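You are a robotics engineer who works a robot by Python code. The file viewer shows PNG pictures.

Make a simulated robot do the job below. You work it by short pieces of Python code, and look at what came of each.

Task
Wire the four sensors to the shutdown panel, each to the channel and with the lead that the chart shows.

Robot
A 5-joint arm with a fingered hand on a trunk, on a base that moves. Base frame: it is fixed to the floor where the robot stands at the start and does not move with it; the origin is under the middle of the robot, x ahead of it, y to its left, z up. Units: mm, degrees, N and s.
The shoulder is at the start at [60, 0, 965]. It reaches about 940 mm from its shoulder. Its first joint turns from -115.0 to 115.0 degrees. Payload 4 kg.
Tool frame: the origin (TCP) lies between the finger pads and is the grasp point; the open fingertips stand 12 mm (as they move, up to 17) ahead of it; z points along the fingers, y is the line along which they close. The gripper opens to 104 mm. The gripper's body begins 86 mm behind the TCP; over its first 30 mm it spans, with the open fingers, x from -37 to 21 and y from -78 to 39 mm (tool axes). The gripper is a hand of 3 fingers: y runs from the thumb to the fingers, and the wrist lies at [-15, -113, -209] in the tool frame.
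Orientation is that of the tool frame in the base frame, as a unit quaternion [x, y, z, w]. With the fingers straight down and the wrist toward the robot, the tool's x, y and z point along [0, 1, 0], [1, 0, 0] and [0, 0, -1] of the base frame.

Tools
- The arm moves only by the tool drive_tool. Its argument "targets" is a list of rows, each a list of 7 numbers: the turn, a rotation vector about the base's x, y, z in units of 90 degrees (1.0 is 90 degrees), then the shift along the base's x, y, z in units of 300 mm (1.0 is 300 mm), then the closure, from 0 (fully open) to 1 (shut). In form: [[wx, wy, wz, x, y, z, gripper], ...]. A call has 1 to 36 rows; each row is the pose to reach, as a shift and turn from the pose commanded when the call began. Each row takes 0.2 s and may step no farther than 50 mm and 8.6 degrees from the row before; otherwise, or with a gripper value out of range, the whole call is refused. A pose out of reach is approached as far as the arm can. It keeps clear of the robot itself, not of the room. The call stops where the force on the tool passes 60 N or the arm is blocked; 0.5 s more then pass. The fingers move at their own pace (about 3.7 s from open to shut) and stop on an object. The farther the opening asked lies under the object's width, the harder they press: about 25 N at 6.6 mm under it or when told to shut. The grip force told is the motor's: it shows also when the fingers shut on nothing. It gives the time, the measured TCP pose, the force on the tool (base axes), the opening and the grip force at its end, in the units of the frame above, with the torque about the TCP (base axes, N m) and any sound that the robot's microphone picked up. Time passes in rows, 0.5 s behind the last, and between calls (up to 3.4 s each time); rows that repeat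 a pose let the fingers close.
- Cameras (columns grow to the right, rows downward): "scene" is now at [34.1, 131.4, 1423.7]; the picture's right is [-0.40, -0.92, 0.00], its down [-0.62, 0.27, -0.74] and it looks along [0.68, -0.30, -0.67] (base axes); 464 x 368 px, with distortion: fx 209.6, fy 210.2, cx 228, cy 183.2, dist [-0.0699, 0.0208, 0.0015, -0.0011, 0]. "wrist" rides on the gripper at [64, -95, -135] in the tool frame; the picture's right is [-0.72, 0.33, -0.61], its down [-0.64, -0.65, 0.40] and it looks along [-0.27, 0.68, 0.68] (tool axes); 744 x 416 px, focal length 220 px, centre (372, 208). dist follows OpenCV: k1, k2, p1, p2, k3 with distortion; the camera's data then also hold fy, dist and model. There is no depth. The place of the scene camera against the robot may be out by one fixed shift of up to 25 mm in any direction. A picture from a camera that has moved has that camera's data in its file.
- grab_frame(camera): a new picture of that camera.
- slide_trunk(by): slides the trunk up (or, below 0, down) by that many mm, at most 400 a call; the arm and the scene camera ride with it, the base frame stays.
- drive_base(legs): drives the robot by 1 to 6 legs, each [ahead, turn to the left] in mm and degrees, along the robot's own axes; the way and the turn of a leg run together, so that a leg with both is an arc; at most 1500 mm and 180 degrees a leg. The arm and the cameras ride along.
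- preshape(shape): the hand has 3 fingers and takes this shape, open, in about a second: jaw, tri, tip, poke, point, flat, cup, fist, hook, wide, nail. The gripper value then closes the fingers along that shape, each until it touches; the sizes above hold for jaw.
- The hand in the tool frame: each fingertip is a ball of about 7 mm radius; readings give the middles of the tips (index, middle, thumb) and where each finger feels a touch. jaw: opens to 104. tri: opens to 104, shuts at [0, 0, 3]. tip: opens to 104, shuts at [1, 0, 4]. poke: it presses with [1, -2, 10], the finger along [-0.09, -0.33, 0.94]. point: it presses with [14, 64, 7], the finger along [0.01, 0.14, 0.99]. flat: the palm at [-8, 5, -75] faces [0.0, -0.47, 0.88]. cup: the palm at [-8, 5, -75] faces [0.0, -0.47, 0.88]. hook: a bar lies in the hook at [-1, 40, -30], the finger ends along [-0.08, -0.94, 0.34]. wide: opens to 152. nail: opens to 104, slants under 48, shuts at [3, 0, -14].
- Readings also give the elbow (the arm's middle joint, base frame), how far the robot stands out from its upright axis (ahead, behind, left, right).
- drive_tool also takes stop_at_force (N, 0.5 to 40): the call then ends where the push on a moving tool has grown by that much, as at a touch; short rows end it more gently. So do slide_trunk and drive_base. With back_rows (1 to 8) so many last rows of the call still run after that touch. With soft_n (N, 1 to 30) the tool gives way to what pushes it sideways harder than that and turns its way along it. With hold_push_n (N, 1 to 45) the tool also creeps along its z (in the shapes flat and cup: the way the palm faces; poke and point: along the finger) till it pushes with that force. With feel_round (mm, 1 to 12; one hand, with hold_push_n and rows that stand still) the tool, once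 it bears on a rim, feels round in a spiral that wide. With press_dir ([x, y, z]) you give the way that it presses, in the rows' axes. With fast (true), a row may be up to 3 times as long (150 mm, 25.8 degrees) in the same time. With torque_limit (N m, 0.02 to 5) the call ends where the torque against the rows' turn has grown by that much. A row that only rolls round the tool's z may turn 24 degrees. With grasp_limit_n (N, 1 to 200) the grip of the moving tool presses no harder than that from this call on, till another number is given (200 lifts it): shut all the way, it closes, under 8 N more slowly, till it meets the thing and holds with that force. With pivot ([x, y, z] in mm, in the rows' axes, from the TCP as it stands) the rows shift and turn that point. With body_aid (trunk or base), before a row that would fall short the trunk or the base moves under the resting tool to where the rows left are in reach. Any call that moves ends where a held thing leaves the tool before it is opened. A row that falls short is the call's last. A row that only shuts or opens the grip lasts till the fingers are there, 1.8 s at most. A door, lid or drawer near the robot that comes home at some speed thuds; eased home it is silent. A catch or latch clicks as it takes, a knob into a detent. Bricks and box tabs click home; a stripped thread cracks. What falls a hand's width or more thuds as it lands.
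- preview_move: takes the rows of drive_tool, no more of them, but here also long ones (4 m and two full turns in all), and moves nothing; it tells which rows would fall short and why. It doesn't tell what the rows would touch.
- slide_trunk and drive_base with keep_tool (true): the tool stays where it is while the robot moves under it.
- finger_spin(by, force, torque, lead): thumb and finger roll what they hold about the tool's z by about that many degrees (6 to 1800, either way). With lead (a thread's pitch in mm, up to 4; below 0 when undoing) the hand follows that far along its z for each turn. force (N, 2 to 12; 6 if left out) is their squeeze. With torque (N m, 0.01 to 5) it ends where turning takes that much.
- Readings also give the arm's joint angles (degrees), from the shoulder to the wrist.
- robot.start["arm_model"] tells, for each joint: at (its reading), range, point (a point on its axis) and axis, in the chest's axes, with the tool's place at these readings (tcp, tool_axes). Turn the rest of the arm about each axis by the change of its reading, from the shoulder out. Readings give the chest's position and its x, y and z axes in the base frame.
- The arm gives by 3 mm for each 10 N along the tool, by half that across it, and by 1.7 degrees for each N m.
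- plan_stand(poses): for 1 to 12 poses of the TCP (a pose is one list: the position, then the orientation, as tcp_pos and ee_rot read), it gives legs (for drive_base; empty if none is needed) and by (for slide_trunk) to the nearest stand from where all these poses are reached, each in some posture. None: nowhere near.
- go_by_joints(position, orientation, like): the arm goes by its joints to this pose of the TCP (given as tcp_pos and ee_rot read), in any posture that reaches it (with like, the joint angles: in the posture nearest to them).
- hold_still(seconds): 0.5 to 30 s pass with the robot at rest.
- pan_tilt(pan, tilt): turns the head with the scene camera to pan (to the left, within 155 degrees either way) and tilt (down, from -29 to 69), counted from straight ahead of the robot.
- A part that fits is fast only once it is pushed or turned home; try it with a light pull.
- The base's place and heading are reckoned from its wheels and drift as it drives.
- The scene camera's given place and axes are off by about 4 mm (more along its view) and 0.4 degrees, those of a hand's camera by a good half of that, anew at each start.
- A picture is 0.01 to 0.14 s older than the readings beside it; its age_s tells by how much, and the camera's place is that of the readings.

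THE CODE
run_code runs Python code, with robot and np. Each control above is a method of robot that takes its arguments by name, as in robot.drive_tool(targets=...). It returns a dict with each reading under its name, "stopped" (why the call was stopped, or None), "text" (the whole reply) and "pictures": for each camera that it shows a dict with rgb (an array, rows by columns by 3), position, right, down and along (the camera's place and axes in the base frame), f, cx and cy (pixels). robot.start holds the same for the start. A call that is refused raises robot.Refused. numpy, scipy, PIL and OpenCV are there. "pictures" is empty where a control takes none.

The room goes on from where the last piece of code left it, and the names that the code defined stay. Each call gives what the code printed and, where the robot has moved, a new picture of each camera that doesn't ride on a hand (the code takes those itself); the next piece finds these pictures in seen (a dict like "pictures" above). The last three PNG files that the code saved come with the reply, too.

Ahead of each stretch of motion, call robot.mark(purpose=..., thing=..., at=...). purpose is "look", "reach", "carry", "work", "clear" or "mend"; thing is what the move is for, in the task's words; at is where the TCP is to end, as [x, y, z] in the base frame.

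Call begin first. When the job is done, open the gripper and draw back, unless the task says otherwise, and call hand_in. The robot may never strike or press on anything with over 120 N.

Request:
begin()

```text
The code runs in /workdir/runs/start0.
time: 0.0
tcp_pos: [263.4, -461.0, 1203.1]
ee_rot: [0.982, 0.187, 0.003, -0.001]
ft_force: [-0.1, -0.2, -0.6]
wrist_torque: [0.01, 0.0, 0.01]
grip_width: 103.5
grip_force: 0.0
shape: jaw
fingertips: [[6.0, 57.3, 2.1], [-10.5, 58.8, 4.2], [0.1, -59.0, 1.9]]
joint angles: [67.9, 2.3, 0.0, 75.9, 0.0, 64.8, 0.7]
elbow: [78.9, -47.5, 1304.2]
trunk travel left (down, up): [-478.0, 512.0]
robot x, y, heading: [-2.8, -0.5, -0.1]
stands out: [301.0, 286.0, 326.0, 539.0]
chest position: [0.3, -0.6, 965.1]
chest axes: [[1.0, 0.0, 0.0], [0.0, 1.0, 0.0], [0.0, 0.0, 1.0]]
head pan, tilt: [-23.7, 42.3]
at 0 s; pictures: scene
```

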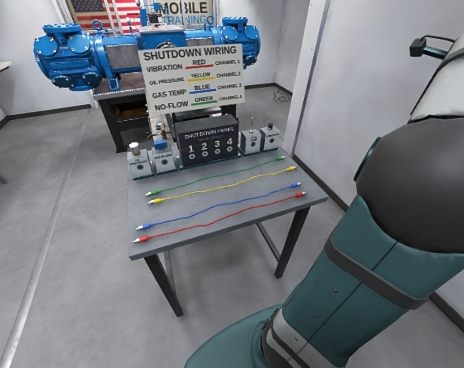

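```python
import numpy as np, cv2, json
from PIL import Image
s=robot.start
for k,v in s.items():
    if k not in('pictures','text'): print(k, v)
print(s['text'])
p=s['pictures']['scene']
print({k:v for k,v in p.items() if k!='rgb'})
im=Image.fromarray(p['rgb']); im.crop((110,30,340,270)).resize((1150,1200),Image.LANCZOS).save('a.png')
w=robot.grab_frame(camera='wrist')
print(w.keys())
print({k:v for k,v in w['pictures']['wrist'].items() if k!='rgb'})
Image.fromarray(w['pictures']['wrist']['rgb']).save('w.png')
print([m for m in dir(robot) if not m.startswith('_')])
```

```text
stopped None
time 0.0
tcp_pos [263.4, -461.0, 1203.1]
ee_rot [0.982, 0.187, 0.003, -0.001]
ft_force [-0.1, -0.2, -0.6]
wrist_torque [0.01, 0.0, 0.01]
grip_width 103.5
grip_force 0.0
shape jaw
fingertips [[6.0, 57.3, 2.1], [-10.5, 58.8, 4.2], [0.1, -59.0, 1.9]]
joint angles [67.9, 2.3, 0.0, 75.9, 0.0, 64.8, 0.7]
elbow [78.9, -47.5, 1304.2]
trunk travel left (down, up) [-478.0, 512.0]
robot x, y, heading [-2.8, -0.5, -0.1]
stands out [301.0, 286.0, 326.0, 539.0]
chest position [0.3, -0.6, 965.1]
chest axes [[1.0, 0.0, 0.0], [0.0, 1.0, 0.0], [0.0, 0.0, 1.0]]
head pan, tilt [-23.7, 42.3]
arm_model {'at': [67.87, 2.31, 0.0, 75.87, 0.0, 64.82, 0.72], 'range': [[-112.0, 112.0], [-18.0, 155.0], [0.0, 0.0], [2.0, 147.0], [0.0, 0.0], [-115.0, 115.0], [-172.0, 172.0]], 'point': [[60.0, 0.0, -99.9], [60.0, 0.0, 0.1], [61.6, -3.8, 101.8], [79.2, -47.2, 337.7], [118.2, -143.0, 397.5], [207.1, -361.7, 446.9], [223.0, -400.7, 391.0]], 'axis': [[0.0, 0.0, -1.0], [0.9263, 0.3768, 0.0], [0.0, 0.0, 0.0], [0.9263, 0.3768, 0.0], [0.0, 0.0, 0.0], [0.9263, 0.3768, 0.0], [0.2267, -0.5575, -0.7986]], 'slides': [False, False, False, False, False, False, False], 'tcp': [264.3, -461.1, 237.8], 'tool_axes': [[0.93, 0.3674, 0.0076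], [0.3674, -0.9301, 0.0], [0.0071, 0.0028, -1.0]]}
time: 0.0
tcp_pos: [263.4, -461.0, 1203.1]
ee_rot: [0.982, 0.187, 0.003, -0.001]
ft_force: [-0.1, -0.2, -0.6]
wrist_torque: [0.01, 0.0, 0.01]
grip_width: 103.5
grip_force: 0.0
shape: jaw
fingertips: [[6.0, 57.3, 2.1], [-10.5, 58.8, 4.2], [0.1, -59.0, 1.9]]
joint angles: [67.9, 2.3, 0.0, 75.9, 0.0, 64.8, 0.7]
elbow: [78.9, -47.5, 1304.2]
trunk travel left (down, up): [-478.0, 512.0]
robot x, y, heading: [-2.8, -0.5, -0.1]
stands out: [301.0, 286.0, 326.0, 539.0]
chest position: [0.3, -0.6, 965.1]
chest axes: [[1.0, 0.0, 0.0], [0.0, 1.0, 0.0], [0.0, 0.0, 1.0]]
head pan, tilt: [-23.7, 42.3]
{'position': array([  34.1,  131.4, 1423.7]), 'right': array([-0.4027, -0.9153,  0.    ]), 'down': array([-0.6162,  0.2711, -0.7394]), 'along': array([ 0.6768, -0.2978, -0.6732]), 'f': 209.6, 'cx': 228.0, 'cy': 183.2, 'fy': 210.2, 'dist': array([-0.0699,  0.0208,  0.0015, -0.0011,  0.    ]), 'model': 'radial', 'age_s': 0.055}
dict_keys(['stopped', 'text', 'taken', 'pictures'])
{'position': array([ 287.9, -349.9, 1338. ]), 'right': array([-0.553 , -0.5701,  0.6075]), 'down': array([-0.8331,  0.3723, -0.4091]), 'along': array([ 0.007 , -0.7323, -0.6809]), 'f': 219.9, 'cx': 372.0, 'cy': 208.0, 'age_s': 0.034}
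['Refused', 'start']
at 0 s; pictures: a.png, w.png
```

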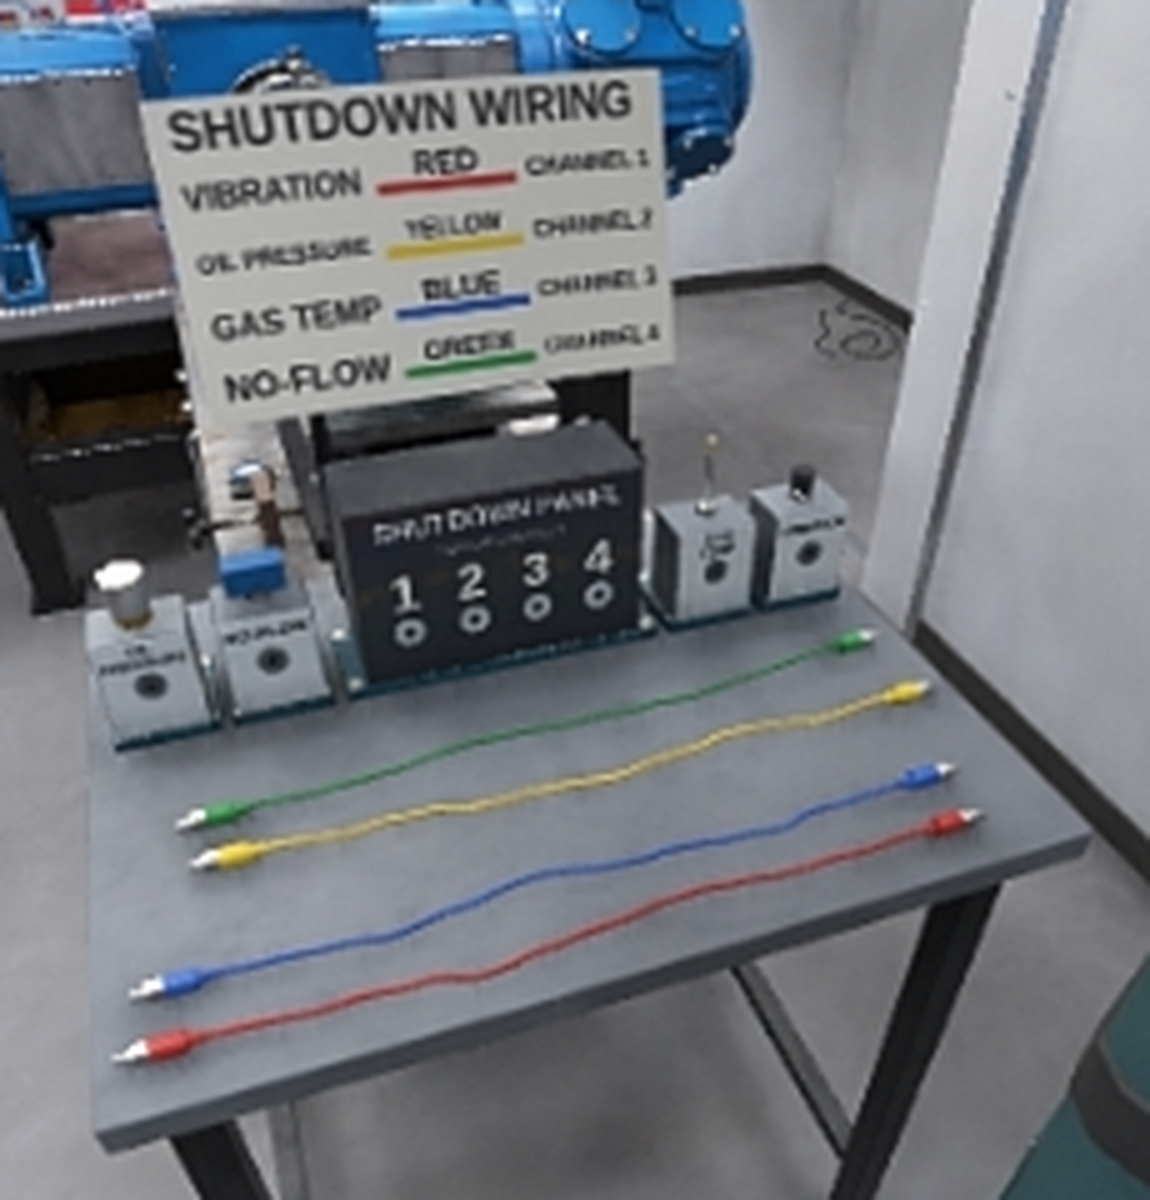

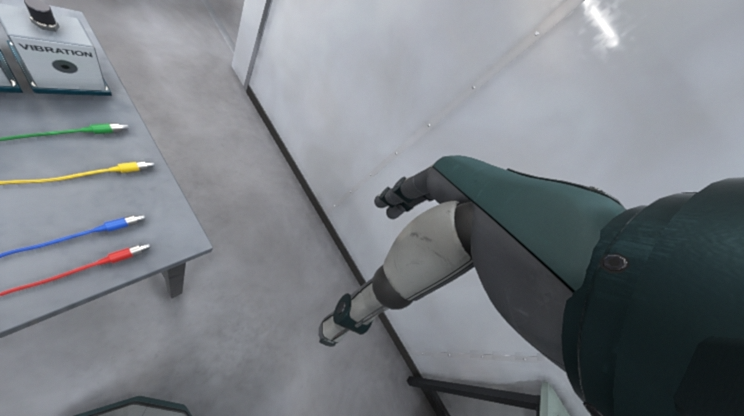

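```python
from scipy.spatial.transform import Rotation as Rot, Slerp
from PIL import ImageDraw
def Kof(p): return np.array([[p['f'],0,p['cx']],[0,p.get('fy',p['f']),p['cy']],[0,0,1.]])
def Rc(p): return np.array([p['right'],p['down'],p['along']]).T
def ray(p,u,v):
    d=p.get('dist',np.zeros(5))
    n=cv2.undistortPoints(np.array([[[u,v]]],float),Kof(p),np.array(d,float))[0,0]
    r=Rc(p)@np.array([n[0],n[1],1.]); return np.array(p['position'],float), r/np.linalg.norm(r)
def proj(p,X):
    X=np.atleast_2d(X).astype(float)
    c=(X-p['position'])@Rc(p)
    uv,_=cv2.projectPoints(c,np.zeros(3),np.zeros(3),Kof(p),np.array(p.get('dist',np.zeros(5)),float))
    return uv[:,0,:].squeeze()
def onz(p,u,v,z):
    o,r=ray(p,u,v); return o+r*(z-o[2])/r[2]
def tri(obs):
    A=np.zeros((3,3));b=np.zeros(3)
    for p,u,v in obs:
        o,r=ray(p,u,v);M=np.eye(3)-np.outer(r,r);A+=M;b+=M@o
    X=np.linalg.solve(A,b)
    return X,[np.round(proj(p,X)-[u,v],1) for p,u,v in obs]
def grab(cam,n=6):
    ps=[robot.grab_frame(camera=cam)['pictures'][cam] for i in range(n)]
    p=dict(ps[-1]); p['rgb']=np.mean([q['rgb'].astype(float) for q in ps],0).round().astype(np.uint8); return p
def zoom(p,box,k,name,step=10,pts=None):
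    x0,y0,x1,y1=[int(round(b)) for b in box]
    im=Image.fromarray(p['rgb']).crop((x0,y0,x1,y1)).resize(((x1-x0)*k,(y1-y0)*k),Image.BICUBIC)
    d=ImageDraw.Draw(im)
    for x in range((x0//step+1)*step,x1,step):
        X=(x-x0+.5)*k; d.line([X,0,X,8],fill='yellow'); d.text((X+2,8),str(x),fill='yellow')
        for y in range((y0//step+1)*step,y1,step):
            Y=(y-y0+.5)*k; d.ellipse([X-1,Y-1,X+1,Y+1],fill='magenta')
    for y in range((y0//step+1)*step,y1,step):
        Y=(y-y0+.5)*k; d.line([0,Y,8,Y],fill='yellow'); d.text((10,Y-4),str(y),fill='yellow')
    if pts is not None:
        for u,v in np.atleast_2d(pts):
            X=(u-x0+.5)*k;Y=(v-y0+.5)*k; d.line([X-5,Y,X+5,Y],fill='cyan'); d.line([X,Y-5,X,Y+5],fill='cyan')
    im.save(name)
np.set_printoptions(precision=2,suppress=True,linewidth=160)
S0=grab('scene');W0=grab('wrist')
zoom(S0,(120,110,230,270),8,'a.png');zoom(S0,(220,105,340,215),9,'b.png');zoom(W0,(0,0,230,340),4,'c.png',20)
print(robot.grab_frame(camera='wrist')['text'])
```

```text
taken
at 0 s; pictures: a.png, b.png, c.png
```

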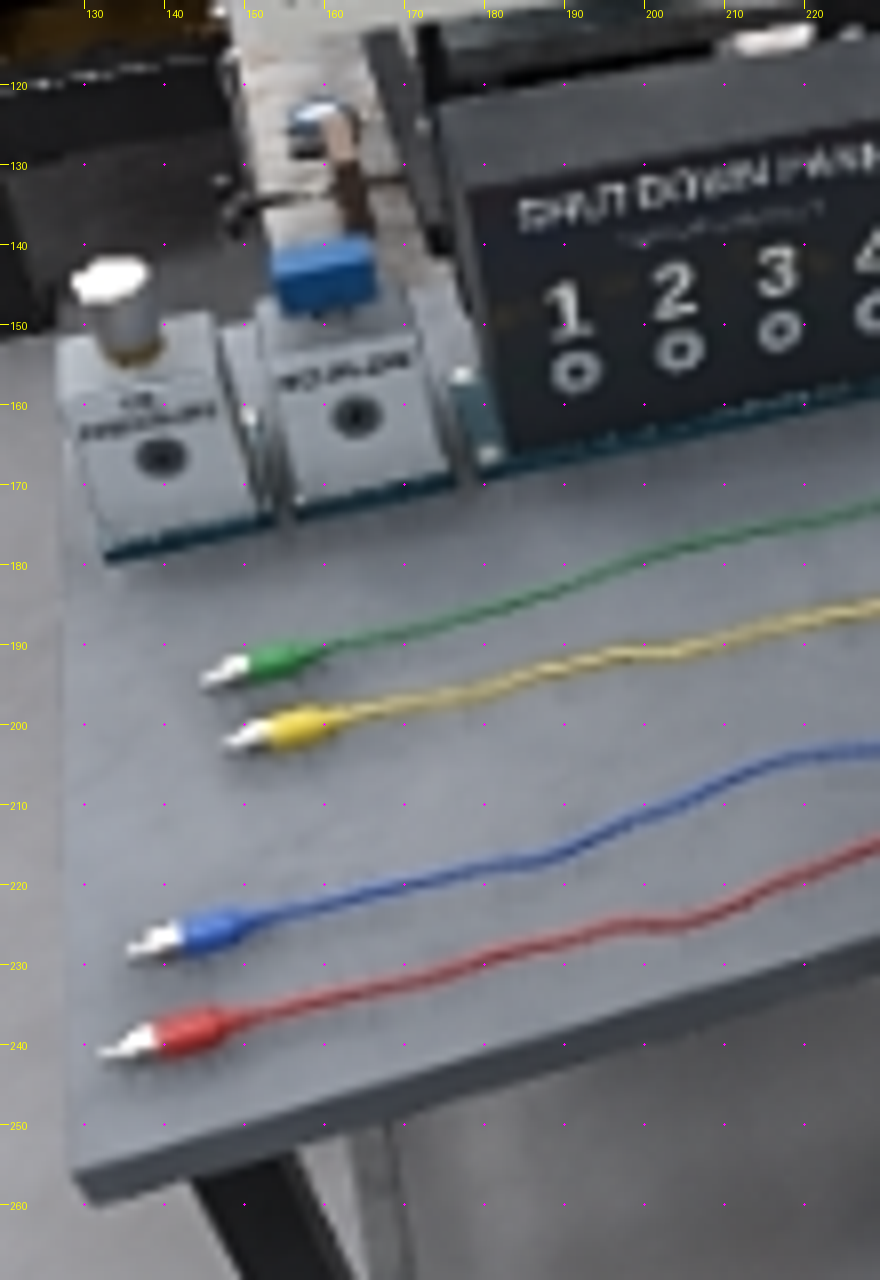

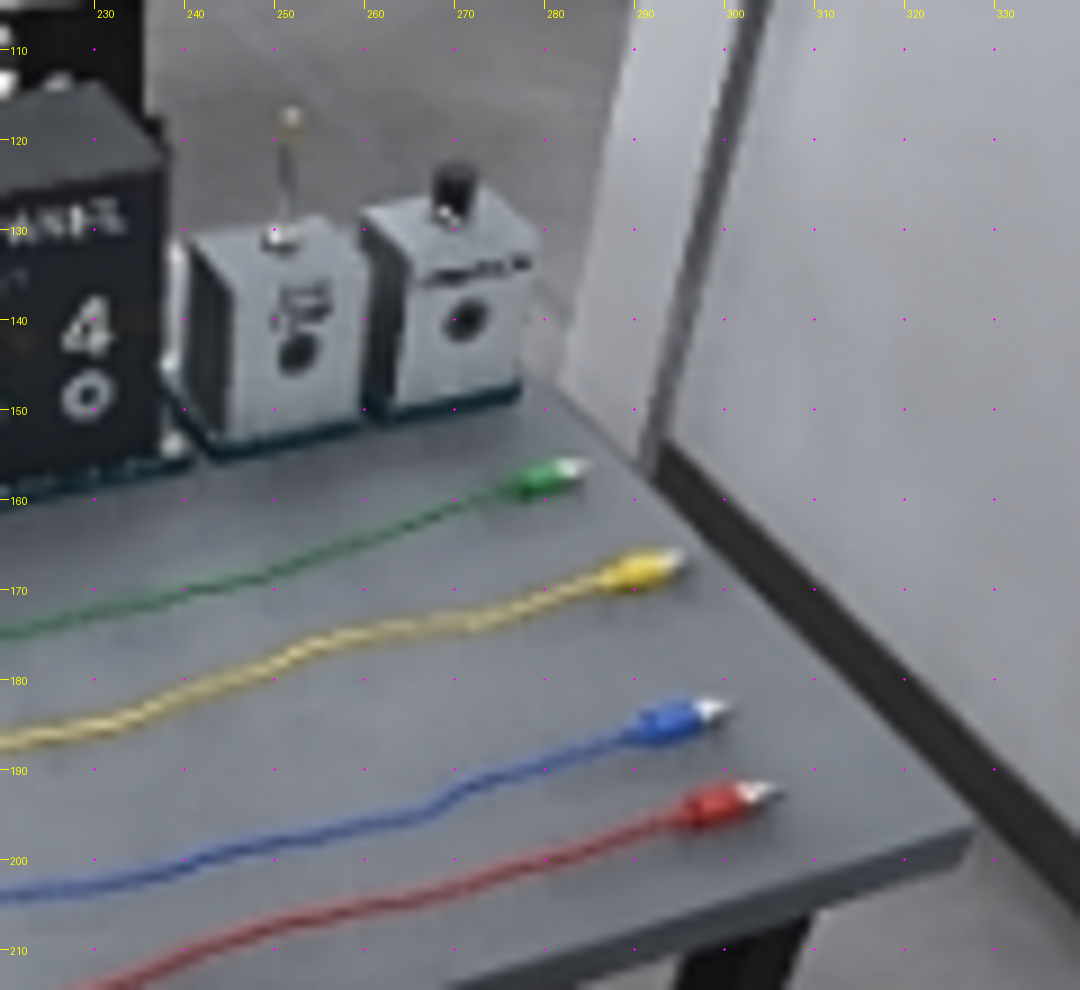

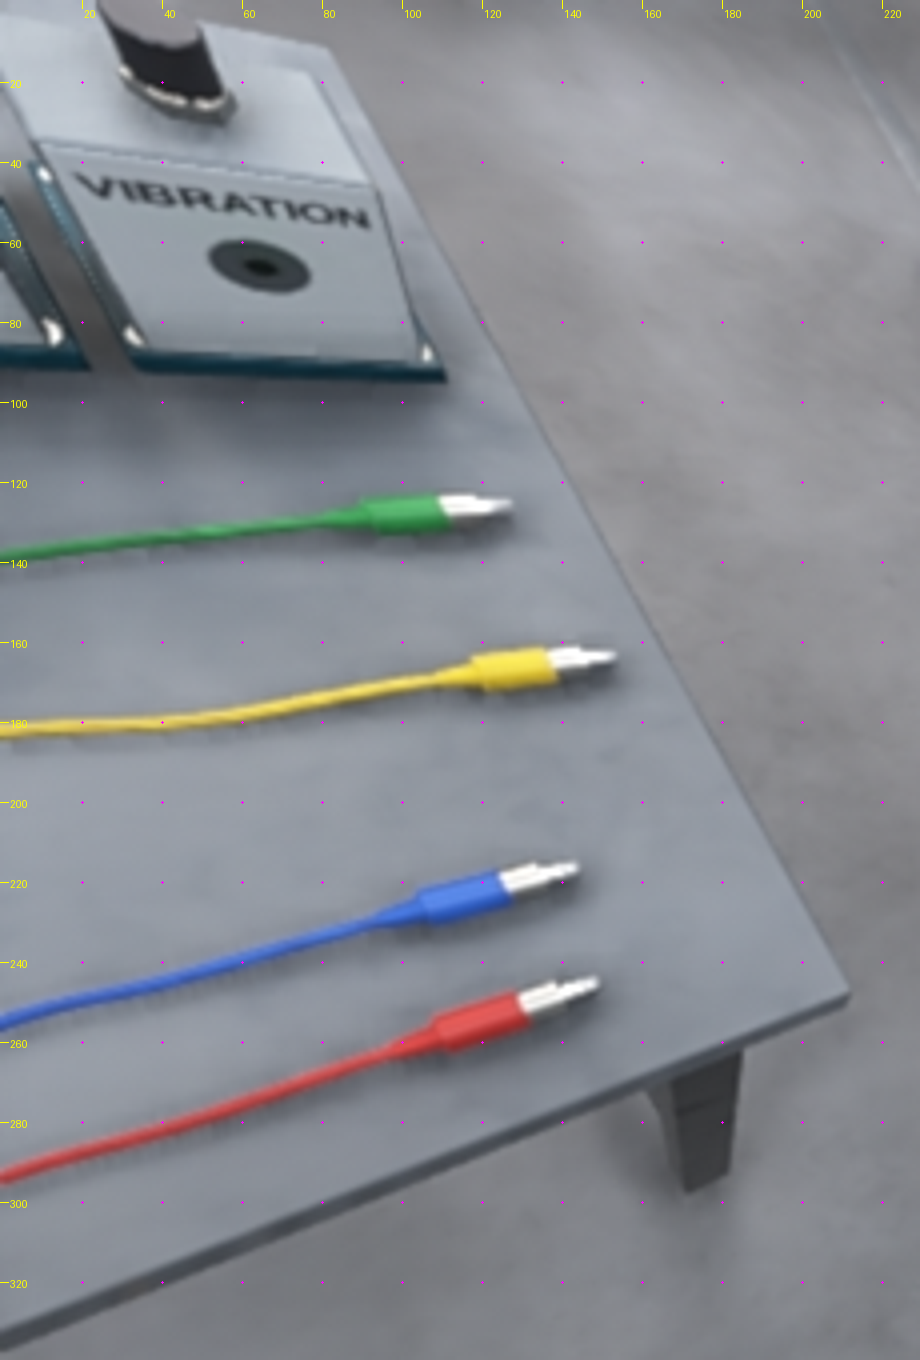

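```python
pairs={'corner':((327.5,196.3),(211.5,246.5)),'red':((298.3,193.8),(120,254.5)),'blue':((293.7,184.5),(115.7,223.7)),'yel':((290.3,167.8),(127.8,166.5)),'green':((279,157.6),(100.7,128)),'vib':((271,140),(64.5,66)),'vibbase':((277.3,148.8),(110.7,94.7)),'vibtop':((279.5,130.5),(93,46))}
for k,(a,b) in pairs.items(): print(k,*tri([(S0,*a),(W0,*b)]))
```

```text
corner [ 396.7  -455.6   838.37] [array([-0.5, -0.3]), array([1. , 0.6])]
red [ 444.64 -349.37  848.63] [array([0.3, 0.2]), array([-1.1, -0.5])]
blue [ 493.09 -363.32  851.12] [array([0.4, 0.3]), array([-1.3, -0.8])]
yel [ 584.92 -413.28  854.45] [array([0.4, 0.4]), array([-1.4, -1.1])]
green [ 667.9  -410.95  853.75] [array([0.6, 0.7]), array([-2.5, -2.3])]
vib [ 746.84 -409.24  903.85] [array([0.5, 0.9]), array([-3.3, -3.7])]
vibbase [ 740.92 -450.53  849.01] [array([0.4, 0.6]), array([-1.7, -2. ])]
vibtop [ 741.43 -445.24  949.48] [array([0.5, 0.9]), array([-2.8, -3.7])]
at 0 s; pictures: none, as the robot has not moved
```

```python
from scipy.optimize import least_squares
def shifted(p,d,r=(0,0,0)):
    q=dict(p);q['position']=np.array(p['position'])+d
    R=Rot.from_rotvec(np.radians(r)).as_matrix()
    for k in('right','down','along'): q[k]=R@p[k]
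    return q
def res(x):
    S=shifted(S0,x[:3],x[3:6]);W=shifted(W0,np.zeros(3),x[6:9]);r=[];zs=[]
    for k,(a,b) in pairs.items():
        X,_=tri([(S,*a),(W,*b)])
        r+=list((proj(S,X)-a)/.3)+list((proj(W,X)-b)/.6)
        if k in('red','blue','yel','green'): zs.append(X[2]-8)
        if k in('corner','vibbase'): zs.append(X[2])
    return np.r_[r,(np.array(zs)-np.mean(zs))/2,x[:3]/14,x[3:6]/.3,x[6:9]/.2]
o=least_squares(res,np.zeros(9));print(o.x,o.fun)
S=shifted(S0,o.x[:3],o.x[3:6])
for k,(a,b) in pairs.items(): print(k,*tri([(S,*a),(W0,*b)]))
zt=tri([(S,*pairs['red'][0]),(W0,*pairs['red'][1])])[0][2]-8
for k,uv,dz in [('FL',(128.5,256),0),('BL',(126.7,151),0),('redL',(143.5,238.3),8),('blueL',(145.5,225.7),8),('yelL',(156.8,200.2),8),('grL',(153.7,192),8),('oilb0',(132.7,180),0),('oilb1',(153.8,175),0),('nfb0',(156,174.5),0),('nfb1',(176.5,170),0),('pb0',(179.3,169.6),0),('pb1',(240.7,156.6),0),('gb0',(243,156),0),('gb1',(260,152.3),0),('vb0',(261.7,151.8),0),('vb1',(277.3,148.8),0)]:
    print(k,onz(S,*uv,zt+dz))
```

```text
[  2.57  -0.42 -17.58  -0.14   0.27   0.39   0.05  -0.02  -0.17] [-0.77 -0.47  0.84  0.52  0.33  0.24 -0.5  -0.21  0.25  0.2  -0.38 -0.18  0.05  0.03 -0.03  0.01  0.35  0.43 -0.71 -0.64  0.07  0.09 -0.13 -0.13 -0.16 -0.27
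  0.42  0.49 -0.06 -0.15  0.25  0.34 -1.78  0.33  0.77  0.62 -0.21  0.28  0.18 -0.03 -1.26 -0.46  0.9   1.3   0.23 -0.09 -0.85]
corner [ 402.53 -459.97  815.78] [array([-0.2, -0.1]), array([0.5, 0.3])]
red [ 450.17 -349.77  828.31] [array([0.1, 0.1]), array([-0.3, -0.1])]
blue [ 500.64 -364.55  829.33] [array([0.1, 0.1]), array([-0.2, -0.1])]
yel [ 597.56 -417.34  829.34] [array([-0., -0.]), array([0. , 0.1])]
green [ 683.58 -415.15  828.02] [array([0.1, 0.1]), array([-0.4, -0.3])]
vib [ 765.83 -413.52  878.98] [array([0., 0.]), array([-0.,  0.])]
vibbase [ 760.92 -456.94  821.36] [array([-0.1, -0.1]), array([0.3, 0.4])]
vibtop [ 762.91 -451.81  924.28] [array([-0. , -0.1]), array([0.2, 0.3])]
FL [441.54 282.91 820.31]
BL [1043.95  250.37  820.31]
redL [481.84 230.64 828.31]
blueL [529.72 218.06 828.31]
yelL [633.06 162.95 828.31]
grL [682.19 167.04 828.31]
oilb0 [800.12 239.78 820.31]
oilb1 [797.47 151.05 820.31]
nfb0 [797.06 141.61 820.31]
nfb1 [792.13  51.86 820.31]
pb0 [789.96  39.67 820.31]
pb1 [ 771.85 -255.71  820.31]
gb0 [ 772.01 -268.15  820.31]
gb1 [ 767.7  -360.11  820.31]
vb0 [ 768.27 -370.17  820.31]
vb1 [ 761.2  -457.77  820.31]
at 0 s; pictures: none, as the robot has not moved
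```

```python
dS=o.x[:3].copy(); rS=o.x[3:6].copy()
def onplane(p,u,v,P0,n):
    oo,r=ray(p,u,v); return oo+r*np.dot(np.array(P0)-oo,n)/np.dot(r,n)
def ortho(p,O,ex,ey,w,h,k,name=None,step=50):
    # picture of the plane O+a*ex+b*ey, a in w, b in h ; k px per mm
    a=np.arange(w[0],w[1],1/k);b=np.arange(h[0],h[1],1/k)
    A,B=np.meshgrid(a,b);X=np.array(O,float)+A[...,None]*np.array(ex,float)+B[...,None]*np.array(ey,float)
    c=(X.reshape(-1,3)-p['position'])@Rc(p); x=c[:,0]/c[:,2];y=c[:,1]/c[:,2]
    d=p.get('dist',np.zeros(5));r2=x*x+y*y;f=1+d[0]*r2+d[1]*r2*r2
    xd=x*f+2*d[2]*x*y+d[3]*(r2+2*x*x);yd=y*f+d[2]*(r2+2*y*y)+2*d[3]*x*y
    u=p['f']*xd+p['cx'];v=p.get('fy',p['f'])*yd+p['cy'];u[c[:,2]<=0]=-99
    im=cv2.remap(p['rgb'],u.reshape(A.shape).astype(np.float32),v.reshape(A.shape).astype(np.float32),cv2.INTER_CUBIC)
    if name:
        I=Image.fromarray(im);dr=ImageDraw.Draw(I)
        for aa in range(int(np.ceil(w[0]/step))*step,int(w[1]),step):
            dr.text(((aa-w[0])*k,0),str(aa),fill='yellow')
            for bb in range(int(np.ceil(h[0]/step))*step,int(h[1]),step):
                X0=(aa-w[0])*k;Y0=(bb-h[0])*k;dr.ellipse([X0-1,Y0-1,X0+1,Y0+1],fill='magenta')
        for bb in range(int(np.ceil(h[0]/step))*step,int(h[1]),step): dr.text((0,(bb-h[0])*k-4),str(bb),fill='yellow')
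        I.save(name)
    return im
ortho(S,[0,0,828],[0,-1,0],[-1,0,0],(-320,500),(-860,-380),1.7,'a.png')
ortho(W0,[0,0,828.5],[0,-1,0],[-1,0,0],(280,480),(-720,-420),4,'b.png',20)
zoom(W0,(300,130,520,360),5,'c.png',20)
nrm=np.array([np.cos(np.radians(-3.15)),np.sin(np.radians(-3.15)),0]);P0=[764,-413,0]
for k,uv in dict(oil=(139.7,166.5),nf=(163.8,161.3),c1=(191.4,156),c2=(204.4,153.2),c3=(217,150.8),c4=(229.2,148.3),gas=(252.5,143.8),vib=(271,140),ptl=(177.8,133),ptr=(238,123)).items(): print(k,onplane(S,*uv,P0,nrm))
print(onz(S,174.3,122,968),onz(S,230,113.7,968))
```

```text
oil [797.44 194.72 880.63]
nf [792.03  96.3  881.46]
c1 [785.53 -21.77 879.55]
c2 [782.32 -80.14 880.35]
c3 [ 779.11 -138.36  879.6 ]
c4 [ 775.91 -196.6   879.9 ]
gas [ 769.48 -313.48  879.27]
vib [ 764.05 -412.16  880.3 ]
ptl [787.78  19.15 999.1 ]
ptr [ 773.77 -235.4   997.94]
[952.82   2.02 968.  ] [ 933.   -268.89  968.  ]
at 0 s; pictures: a.png, b.png, c.png
```

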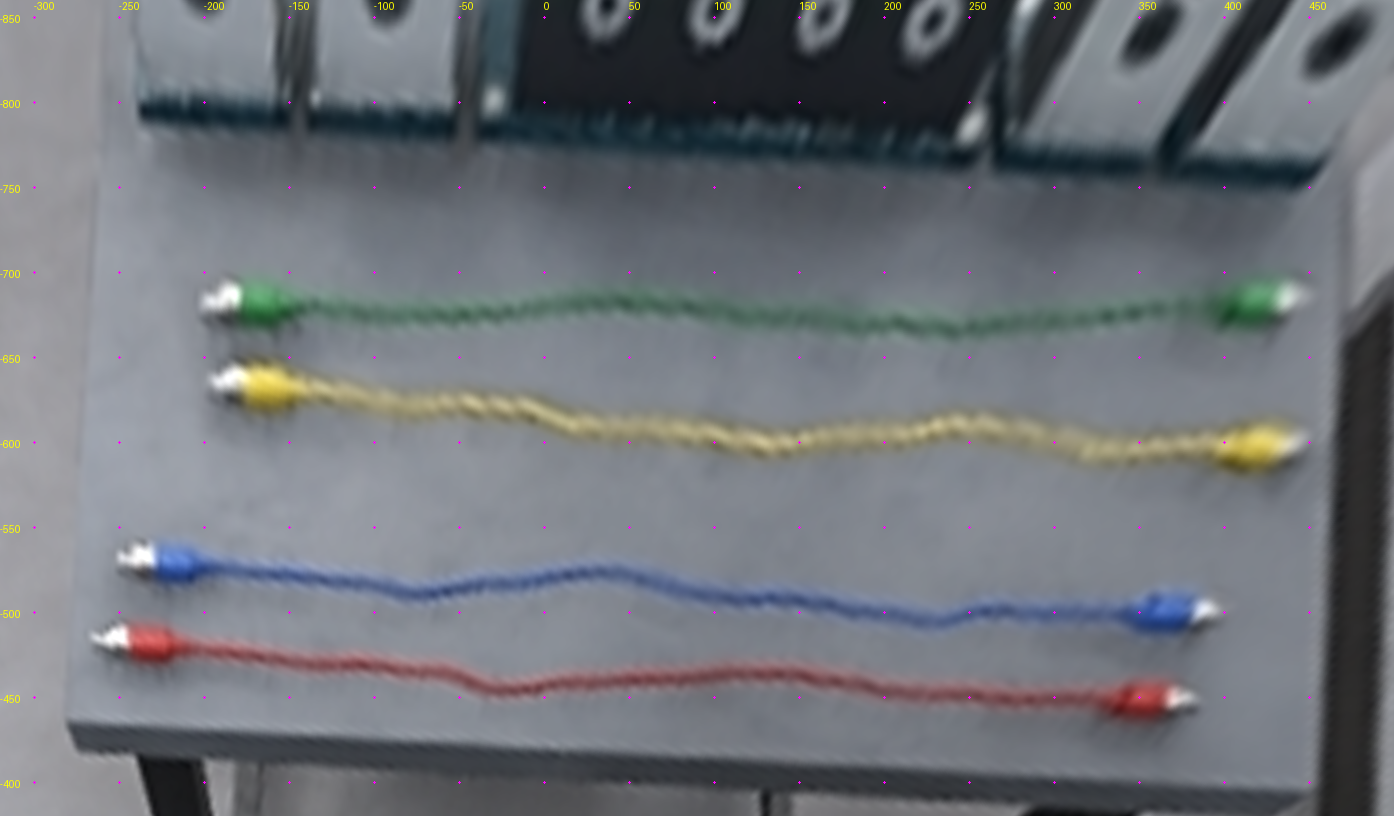

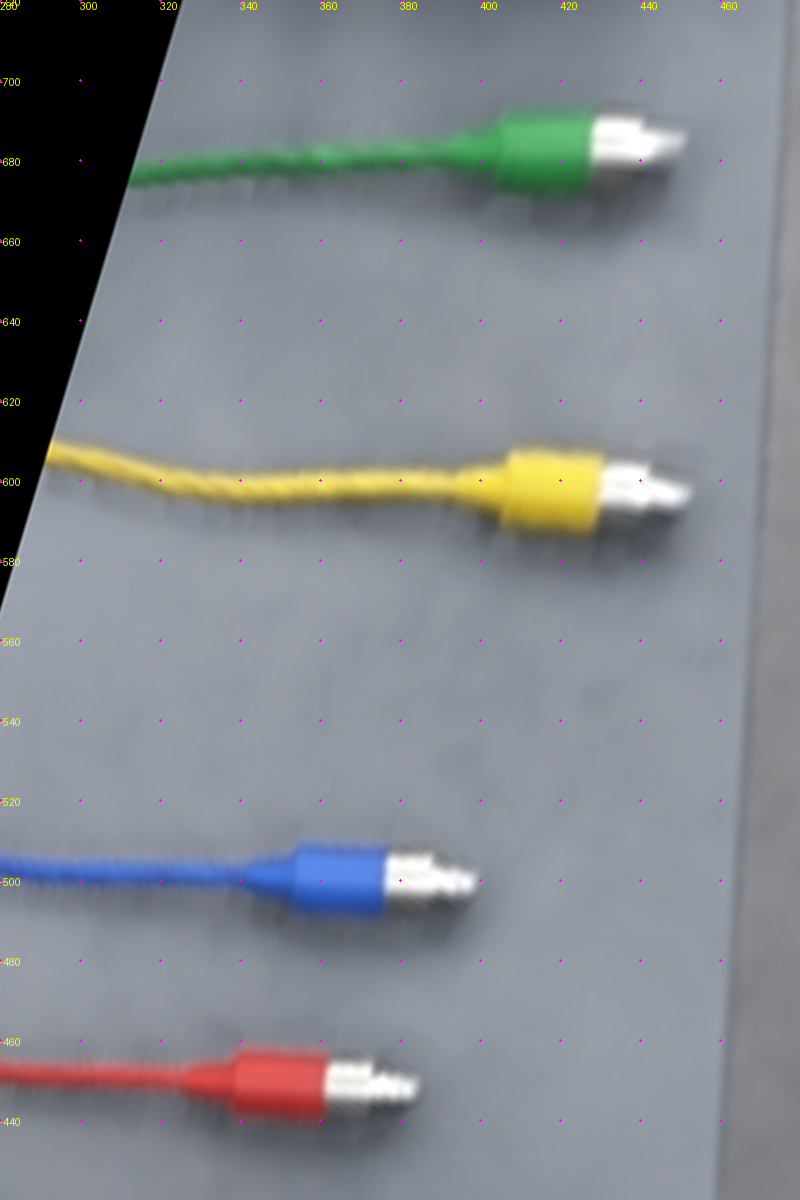

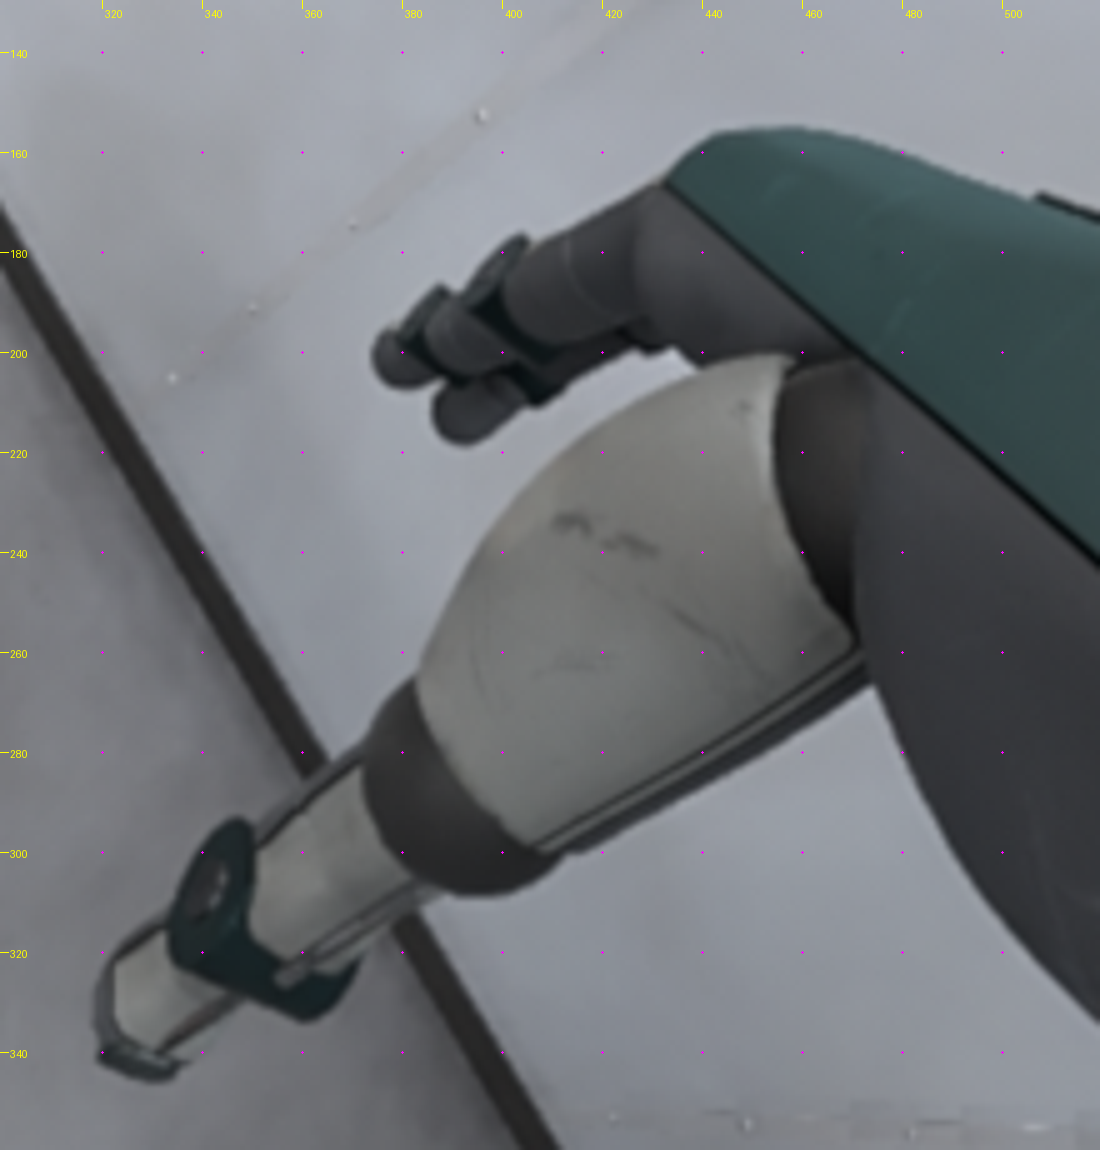

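```python
AM=robot.start['arm_model']
def unit(v): v=np.array(v,float); return v/np.linalg.norm(v)
def RV(v): return Rot.from_rotvec(v).as_matrix()
Z=np.array([0,0,1.])
R0=Rot.from_matrix(np.array(AM['tool_axes']).T).as_matrix()
r_t=R0.T@unit(AM['axis'][6]); w_t=R0.T@(np.array(AM['point'][5])-AM['tcp'])
print(r_t,w_t)
e2=unit(np.array([1,0,0])-r_t*r_t[0]); Bt=np.array([r_t,e2,np.cross(r_t,e2)]).T
ST={'last':robot.start}
def cur():
    l=ST['last']; return np.array(l['tcp_pos'],float),Rot.from_quat(l['ee_rot']).as_matrix()
def shoulder():
    if ST.get('sh') is not None: return ST['sh']
    l=ST['last']; return np.array(l['chest position'])+60*np.array(l['chest axes'][0])
def Rof(psi,th,ro): return Rot.from_euler('ZYX',[psi,th,ro]).as_matrix()@Bt.T
def pose5(P,th,ro):
    sh=shoulder();psi=np.arctan2(*(P-sh)[[1,0]])
    for i in range(30):
        W=P+Rof(psi,th,ro)@w_t-sh; n=np.array([-np.sin(psi),np.cos(psi),0]); psi+=W@n/np.linalg.norm((P-sh)[:2])
    return Rof(psi,th,ro)
def par5(P,R):
    W=P+R@w_t-shoulder();psi=np.arctan2(W[1],W[0]);M=RV([0,0,-psi])@R@Bt
    th=np.arctan2(-M[2,0],M[0,0]);M2=RV([0,-th,0])@M
    return psi,th,np.arctan2(M2[2,1],M2[1,1]),np.arcsin(M[1,0]),np.linalg.norm(W)
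from scipy.optimize import brentq
from scipy.interpolate import PchipInterpolator
G_T=np.array([1,0,4.])
def pickpose(C,hd,s):
    a=np.array([np.cos(np.radians(hd)),np.sin(np.radians(hd)),0])
    def f(ph):
        z=-np.cos(ph)*Z+np.sin(ph)*a;x=s*(np.cos(ph)*a+np.sin(ph)*Z);R=np.array([x,np.cross(z,x),z]).T
        return np.array(C)-R@G_T,R
    ph=brentq(lambda p:par5(*f(p))[3],-1.1,1.1); return (*f(ph),np.degrees(ph))
def inspose(T,ax,tip_t,a_t):
    a_t=unit(a_t);ax=unit(ax);s=np.sign(a_t[0])
    y_t=unit(np.array([0,1,0])-a_t*a_t[1]);Ft=np.array([a_t,y_t,np.cross(a_t,y_t)]).T
    lat=unit(np.cross(Z,ax));up=np.cross(ax,lat)
    def f(t):
        y=-s*lat*np.cos(t)-up*np.sin(t);R=np.array([ax,y,np.cross(ax,y)]).T@Ft.T
        return np.array(T)-R@tip_t,R
    t=brentq(lambda p:par5(*f(p))[3],-.2,1.4); return (*f(t),np.degrees(t))
def gof(w): return float(np.clip(1-w/104.,0,1))
def row(P,R,g,P0,R0): return [*(Rot.from_matrix(R@R0.T).as_rotvec()/(np.pi/2)),*((P-P0)/300),g]
def path(wps,g0,g1,step=42,ang=7.5,gfrac=(0,.7),base=None):
    # wps: list of (P,R); smooth path of reachable poses from the present pose
    P0,R0=base or cur(); L=[(P0,R0)]+list(wps)
    X=np.array([[*P,*par5(P,R)[1:3]] for P,R in L])
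    d=[max(np.linalg.norm(L[i+1][0]-L[i][0])/step,np.degrees(Rot.from_matrix(L[i+1][1]@L[i][1].T).magnitude())/ang)**.7+1e-3 for i in range(len(L)-1)]
    t=np.r_[0,np.cumsum(d)];sp=PchipInterpolator(t,X);tt=np.linspace(0,t[-1],160);Y=sp(tt)
    Rs=Rot.from_matrix([pose5(y[:3],y[3],y[4]) for y in Y])
    c=np.r_[0,np.cumsum(np.maximum(np.linalg.norm(np.diff(Y[:,:3],axis=0),axis=1)/step,np.degrees((Rs[1:]*Rs[:-1].inv()).magnitude())/ang)+1e-9)]
    n=max(2,int(np.ceil(c[-1]+2)));w=np.minimum(1,np.minimum(np.arange(1,n+1),np.arange(n,0,-1))/3.)
    cs=np.cumsum(w)/w.sum()*c[-1];rows=[]
    for i,ci in enumerate(cs):
        y=sp(np.interp(ci,c,tt));g=float(np.interp((i+1)/n,gfrac,[g0,g1]))
        rows.append([float(v) for v in row(y[:3],pose5(y[:3],y[3],y[4]),g,P0,R0)])
    return rows
def show(r):
    print({k:r.get(k) for k in('stopped','time','tcp_pos','ee_rot','ft_force','wrist_torque','grip_width','grip_force','fingertips')})
    known=('time','tcp_pos','ee_rot','ft_force','wrist_torque','grip_width','grip_force','fingertips','shape','elbow','trunk travel','robot x','stands out','chest','head pan')
    print(' | '.join(l for l in r['text'].split('\n') if not l.startswith(known)))
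LOG=[]
def drive(rows,**k):
    r=robot.drive_tool(targets=[[float(v) for v in q] for q in rows],**k);ST['last']=r;LOG.append(r);show(r);return r
def wshot(n=4):
    p=grab('wrist',n);p['P'],p['R']=cur();p['tips']=np.array(ST['last']['fingertips']);return p
W0['P'],W0['R']=cur()
print(np.degrees(par5(*cur())[:4]))
SOCK=dict(oil=[797.4,194.7,880],nf=[792,96.3,880],c1=[785.5,-21.8,880],c2=[782.3,-80.1,880],c3=[779.1,-138.4,880],c4=[775.9,-196.6,880],gas=[769.5,-313.5,880],vib=[764,-412.2,880])
for nm,C,hd,s_,so in [('gL',[682,167,828],88,1,'nf'),('gR',[683,-415,828],-87,-1,'c4'),('yL',[633,163,828],84,1,'oil'),('yR',[598,-320,828],-95,-1,'c2'),('bL',[530,218,828],84,1,'c3'),('bR',[501,-365,828],-91,-1,'gas'),('rL',[482,231,828],84,1,'c1'),('rR',[450,-350,828],-92,-1,'vib')]:
    P,R,ph=pickpose(C,hd,s_);a=np.array([np.cos(np.radians(hd)),np.sin(np.radians(hd)),0]);a_t=R.T@a
    P2,R2,t=inspose(SOCK[so],nrm,G_T+24*a_t,a_t)
    print(nm,round(ph,1),np.degrees(par5(P,R)[:3]),round(par5(P,R)[4]),'ins',round(t,1),np.degrees(par5(P2,R2)[:3]),round(par5(P2,R2)[4]),'cam',R2@[64,-95,-135])
P,R,ph=pickpose([682,167,828+55],88,1)
rows=path([(P+[-50,-90,90],R),(P,R)],0,gof(38));print(len(rows));print(robot.preview_move(targets=rows)['text'])
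```

```text
[-0.   0.6  0.8] [ -15.09 -113.46 -209.22]
[-67.95  53.05   0.6   -0.01]
gL 11.4 [12.66 51.53 18.48] 523 ins 38.9 [  5.33  80.84 105.49] 667 cam [ 35.12 -19.09 172.48]
gR 32.4 [-32.4   42.41 -46.49] 599 ins 46.2 [ -12.48   64.32 -121.22] 622 cam [-126.59   -1.24  123.77]
yL 15.1 [13.05 50.46 24.12] 469 ins 41.6 [ 13.34  77.49 116.08] 672 cam [ 25.17 -27.9  173.01]
yR 20.7 [-30.12  48.34 -32.11] 502 ins 38.8 [  -3.1    73.61 -102.75] 657 cam [-107.9    -3.05  140.34]
bL 22.7 [21.11 47.46 34.8 ] 375 ins 35.6 [-14.1   71.71  92.61] 630 cam [  6.4  -10.15 176.64]
bR 34.3 [-37.82  41.26 -48.62] 419 ins 52.0 [ -21.52   61.66 -133.01] 637 cam [-128.74    8.06  121.27]
rL 26.3 [24.44 45.73 39.38] 330 ins 39.6 [ -4.24  69.28 105.39] 606 cam [ -3.62 -21.95 175.64]
rR 35.8 [-39.84  40.36 -50.18] 368 ins 57.4 [ -28.54   58.84 -142.49] 662 cam [-130.18   16.73  118.83]
22
every row is in reach
fingertips at the last pose, as now bent (base frame): [[741.0, 170.0, 885.0], [741.0, 153.0, 880.0], [624.0, 168.0, 884.0]]
at 0 s; pictures: scene
```

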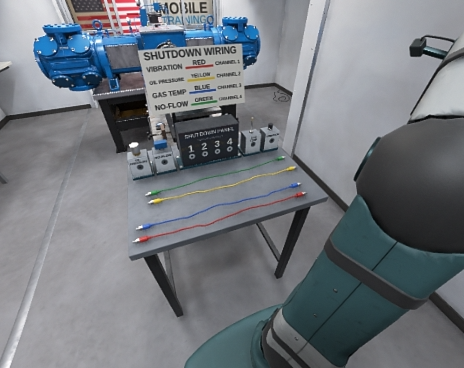

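```python
P,R,ph=pickpose([682,167,828+50],88,1)
robot.mark(purpose='reach',thing='green lead, left plug',at=[682,167,832])
r=robot.preshape(shape='tip');ST['last']=r;show(r)
r=drive(path([(P+[-50,-90,80],R),(P,R)],0,gof(38)));print(P,Rot.from_matrix(R).as_quat())
W1=wshot();Image.fromarray(W1['rgb']).resize((1488,832),Image.BICUBIC).save('a.png')
ortho(W1,[0,0,828],[0,-1,0],[-1,0,0],(-240,-100),(-730,-600),6,'b.png',10)
```

```text
{'stopped': None, 'time': 0.9, 'tcp_pos': [263.4, -461.0, 1203.1], 'ee_rot': [0.982, 0.187, 0.003, -0.001], 'ft_force': [0.0, -0.3, 0.2], 'wrist_torque': [0.0, 0.0, -0.05], 'grip_width': 98.3, 'grip_force': 0.0, 'fingertips': [[1.0, 57.2, 2.6], [-8.9, -3.2, -42.0], [0.1, -59.0, 1.9]]}
joint angles: [67.9, 2.3, 0.0, 75.9, 0.0, 64.8, 0.7]
{'stopped': None, 'time': 5.8, 'tcp_pos': [682.5, 165.9, 882.1], 'ee_rot': [0.715, 0.692, 0.072, -0.069], 'ft_force': [0.4, -0.3, 0.8], 'wrist_torque': [0.0, -0.02, 0.0], 'grip_width': 37.0, 'grip_force': 0.1, 'fingertips': [[-0.4, 25.4, 4.1], [-9.0, -3.7, -46.7], [0.5, -26.9, 3.1]]}
joint angles: [-12.6, 29.6, 0.0, 92.7, 0.0, 19.3, 18.3] | joints allow a turn about the tool's z of: [0.0, 0.0]
[681.94 165.23 881.72] [ 0.72  0.69  0.07 -0.07]
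at 6 s; pictures: scene, a.png, b.png
```

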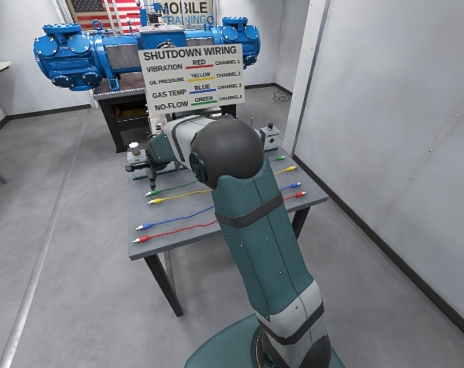

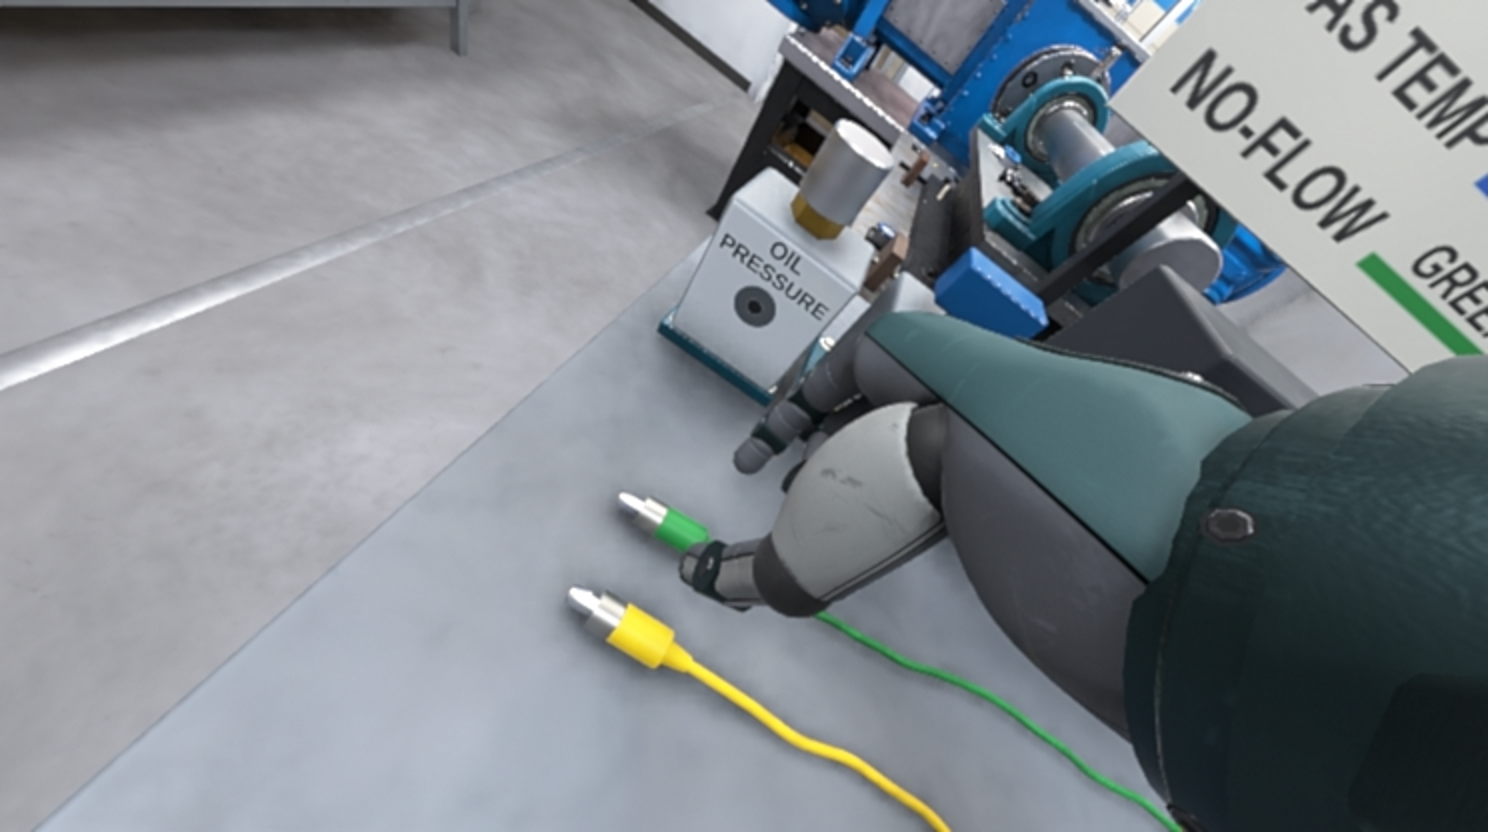

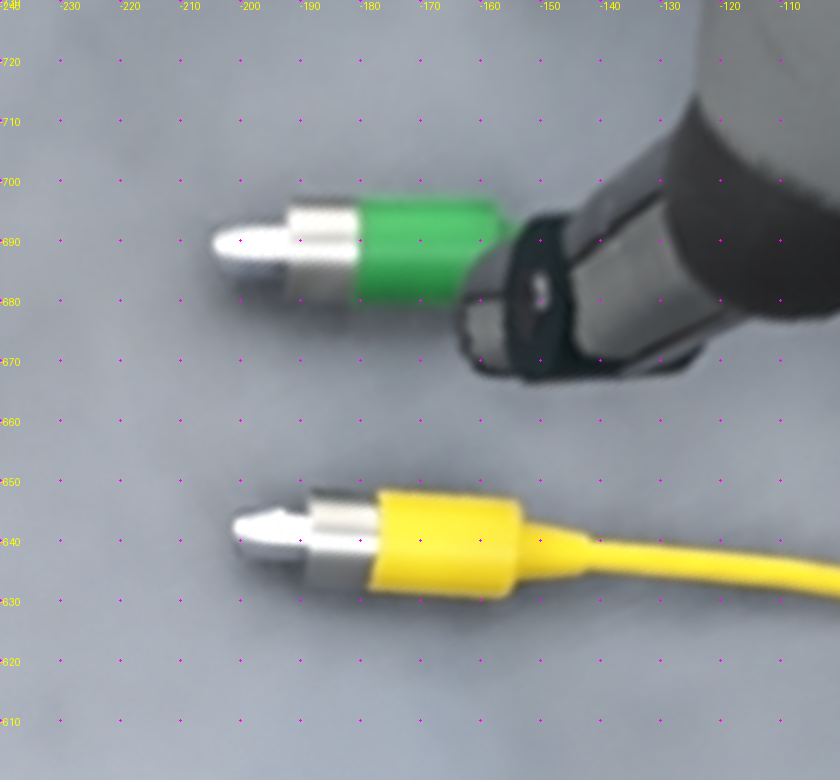

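```python
zoom(W1,(275,215,395,345),9,'a.png');zoom(W1,(320,75,450,210),8,'b.png')
S1=grab('scene');zoom(S1,(120,130,200,215),10,'c.png',pts=proj(shifted(S1,dS,rS),cur()[0]+np.array(r['fingertips'])@cur()[1].T))
print(proj(W1,cur()[0]+np.array(r['fingertips'])@cur()[1].T))
for W in(W0,W1): print(W['R'].T@(W['position']-W['P']),(W['R'].T@Rc(W)).T.round(4).tolist())
print(r['chest position'],S1['position'],r['robot x, y, heading'])
```

```text
[[373.23 229.85]
 [417.02 244.24]
 [349.65 281.39]]
[  64.46  -94.43 -134.42] [[-0.72, 0.3264, -0.6123], [-0.6405, -0.6521, 0.4056], [-0.2669, 0.6842, 0.6787]]
[  65.38  -94.84 -134.39] [[-0.7175, 0.3257, -0.6157], [-0.6415, -0.6536, 0.4018], [-0.2715, 0.6833, 0.6778]]
[0.2, -0.5, 965.1] [  34.   131.6 1423.7] [-2.8, -0.5, -0.1]
at 6 s; pictures: a.png, b.png, c.png
```

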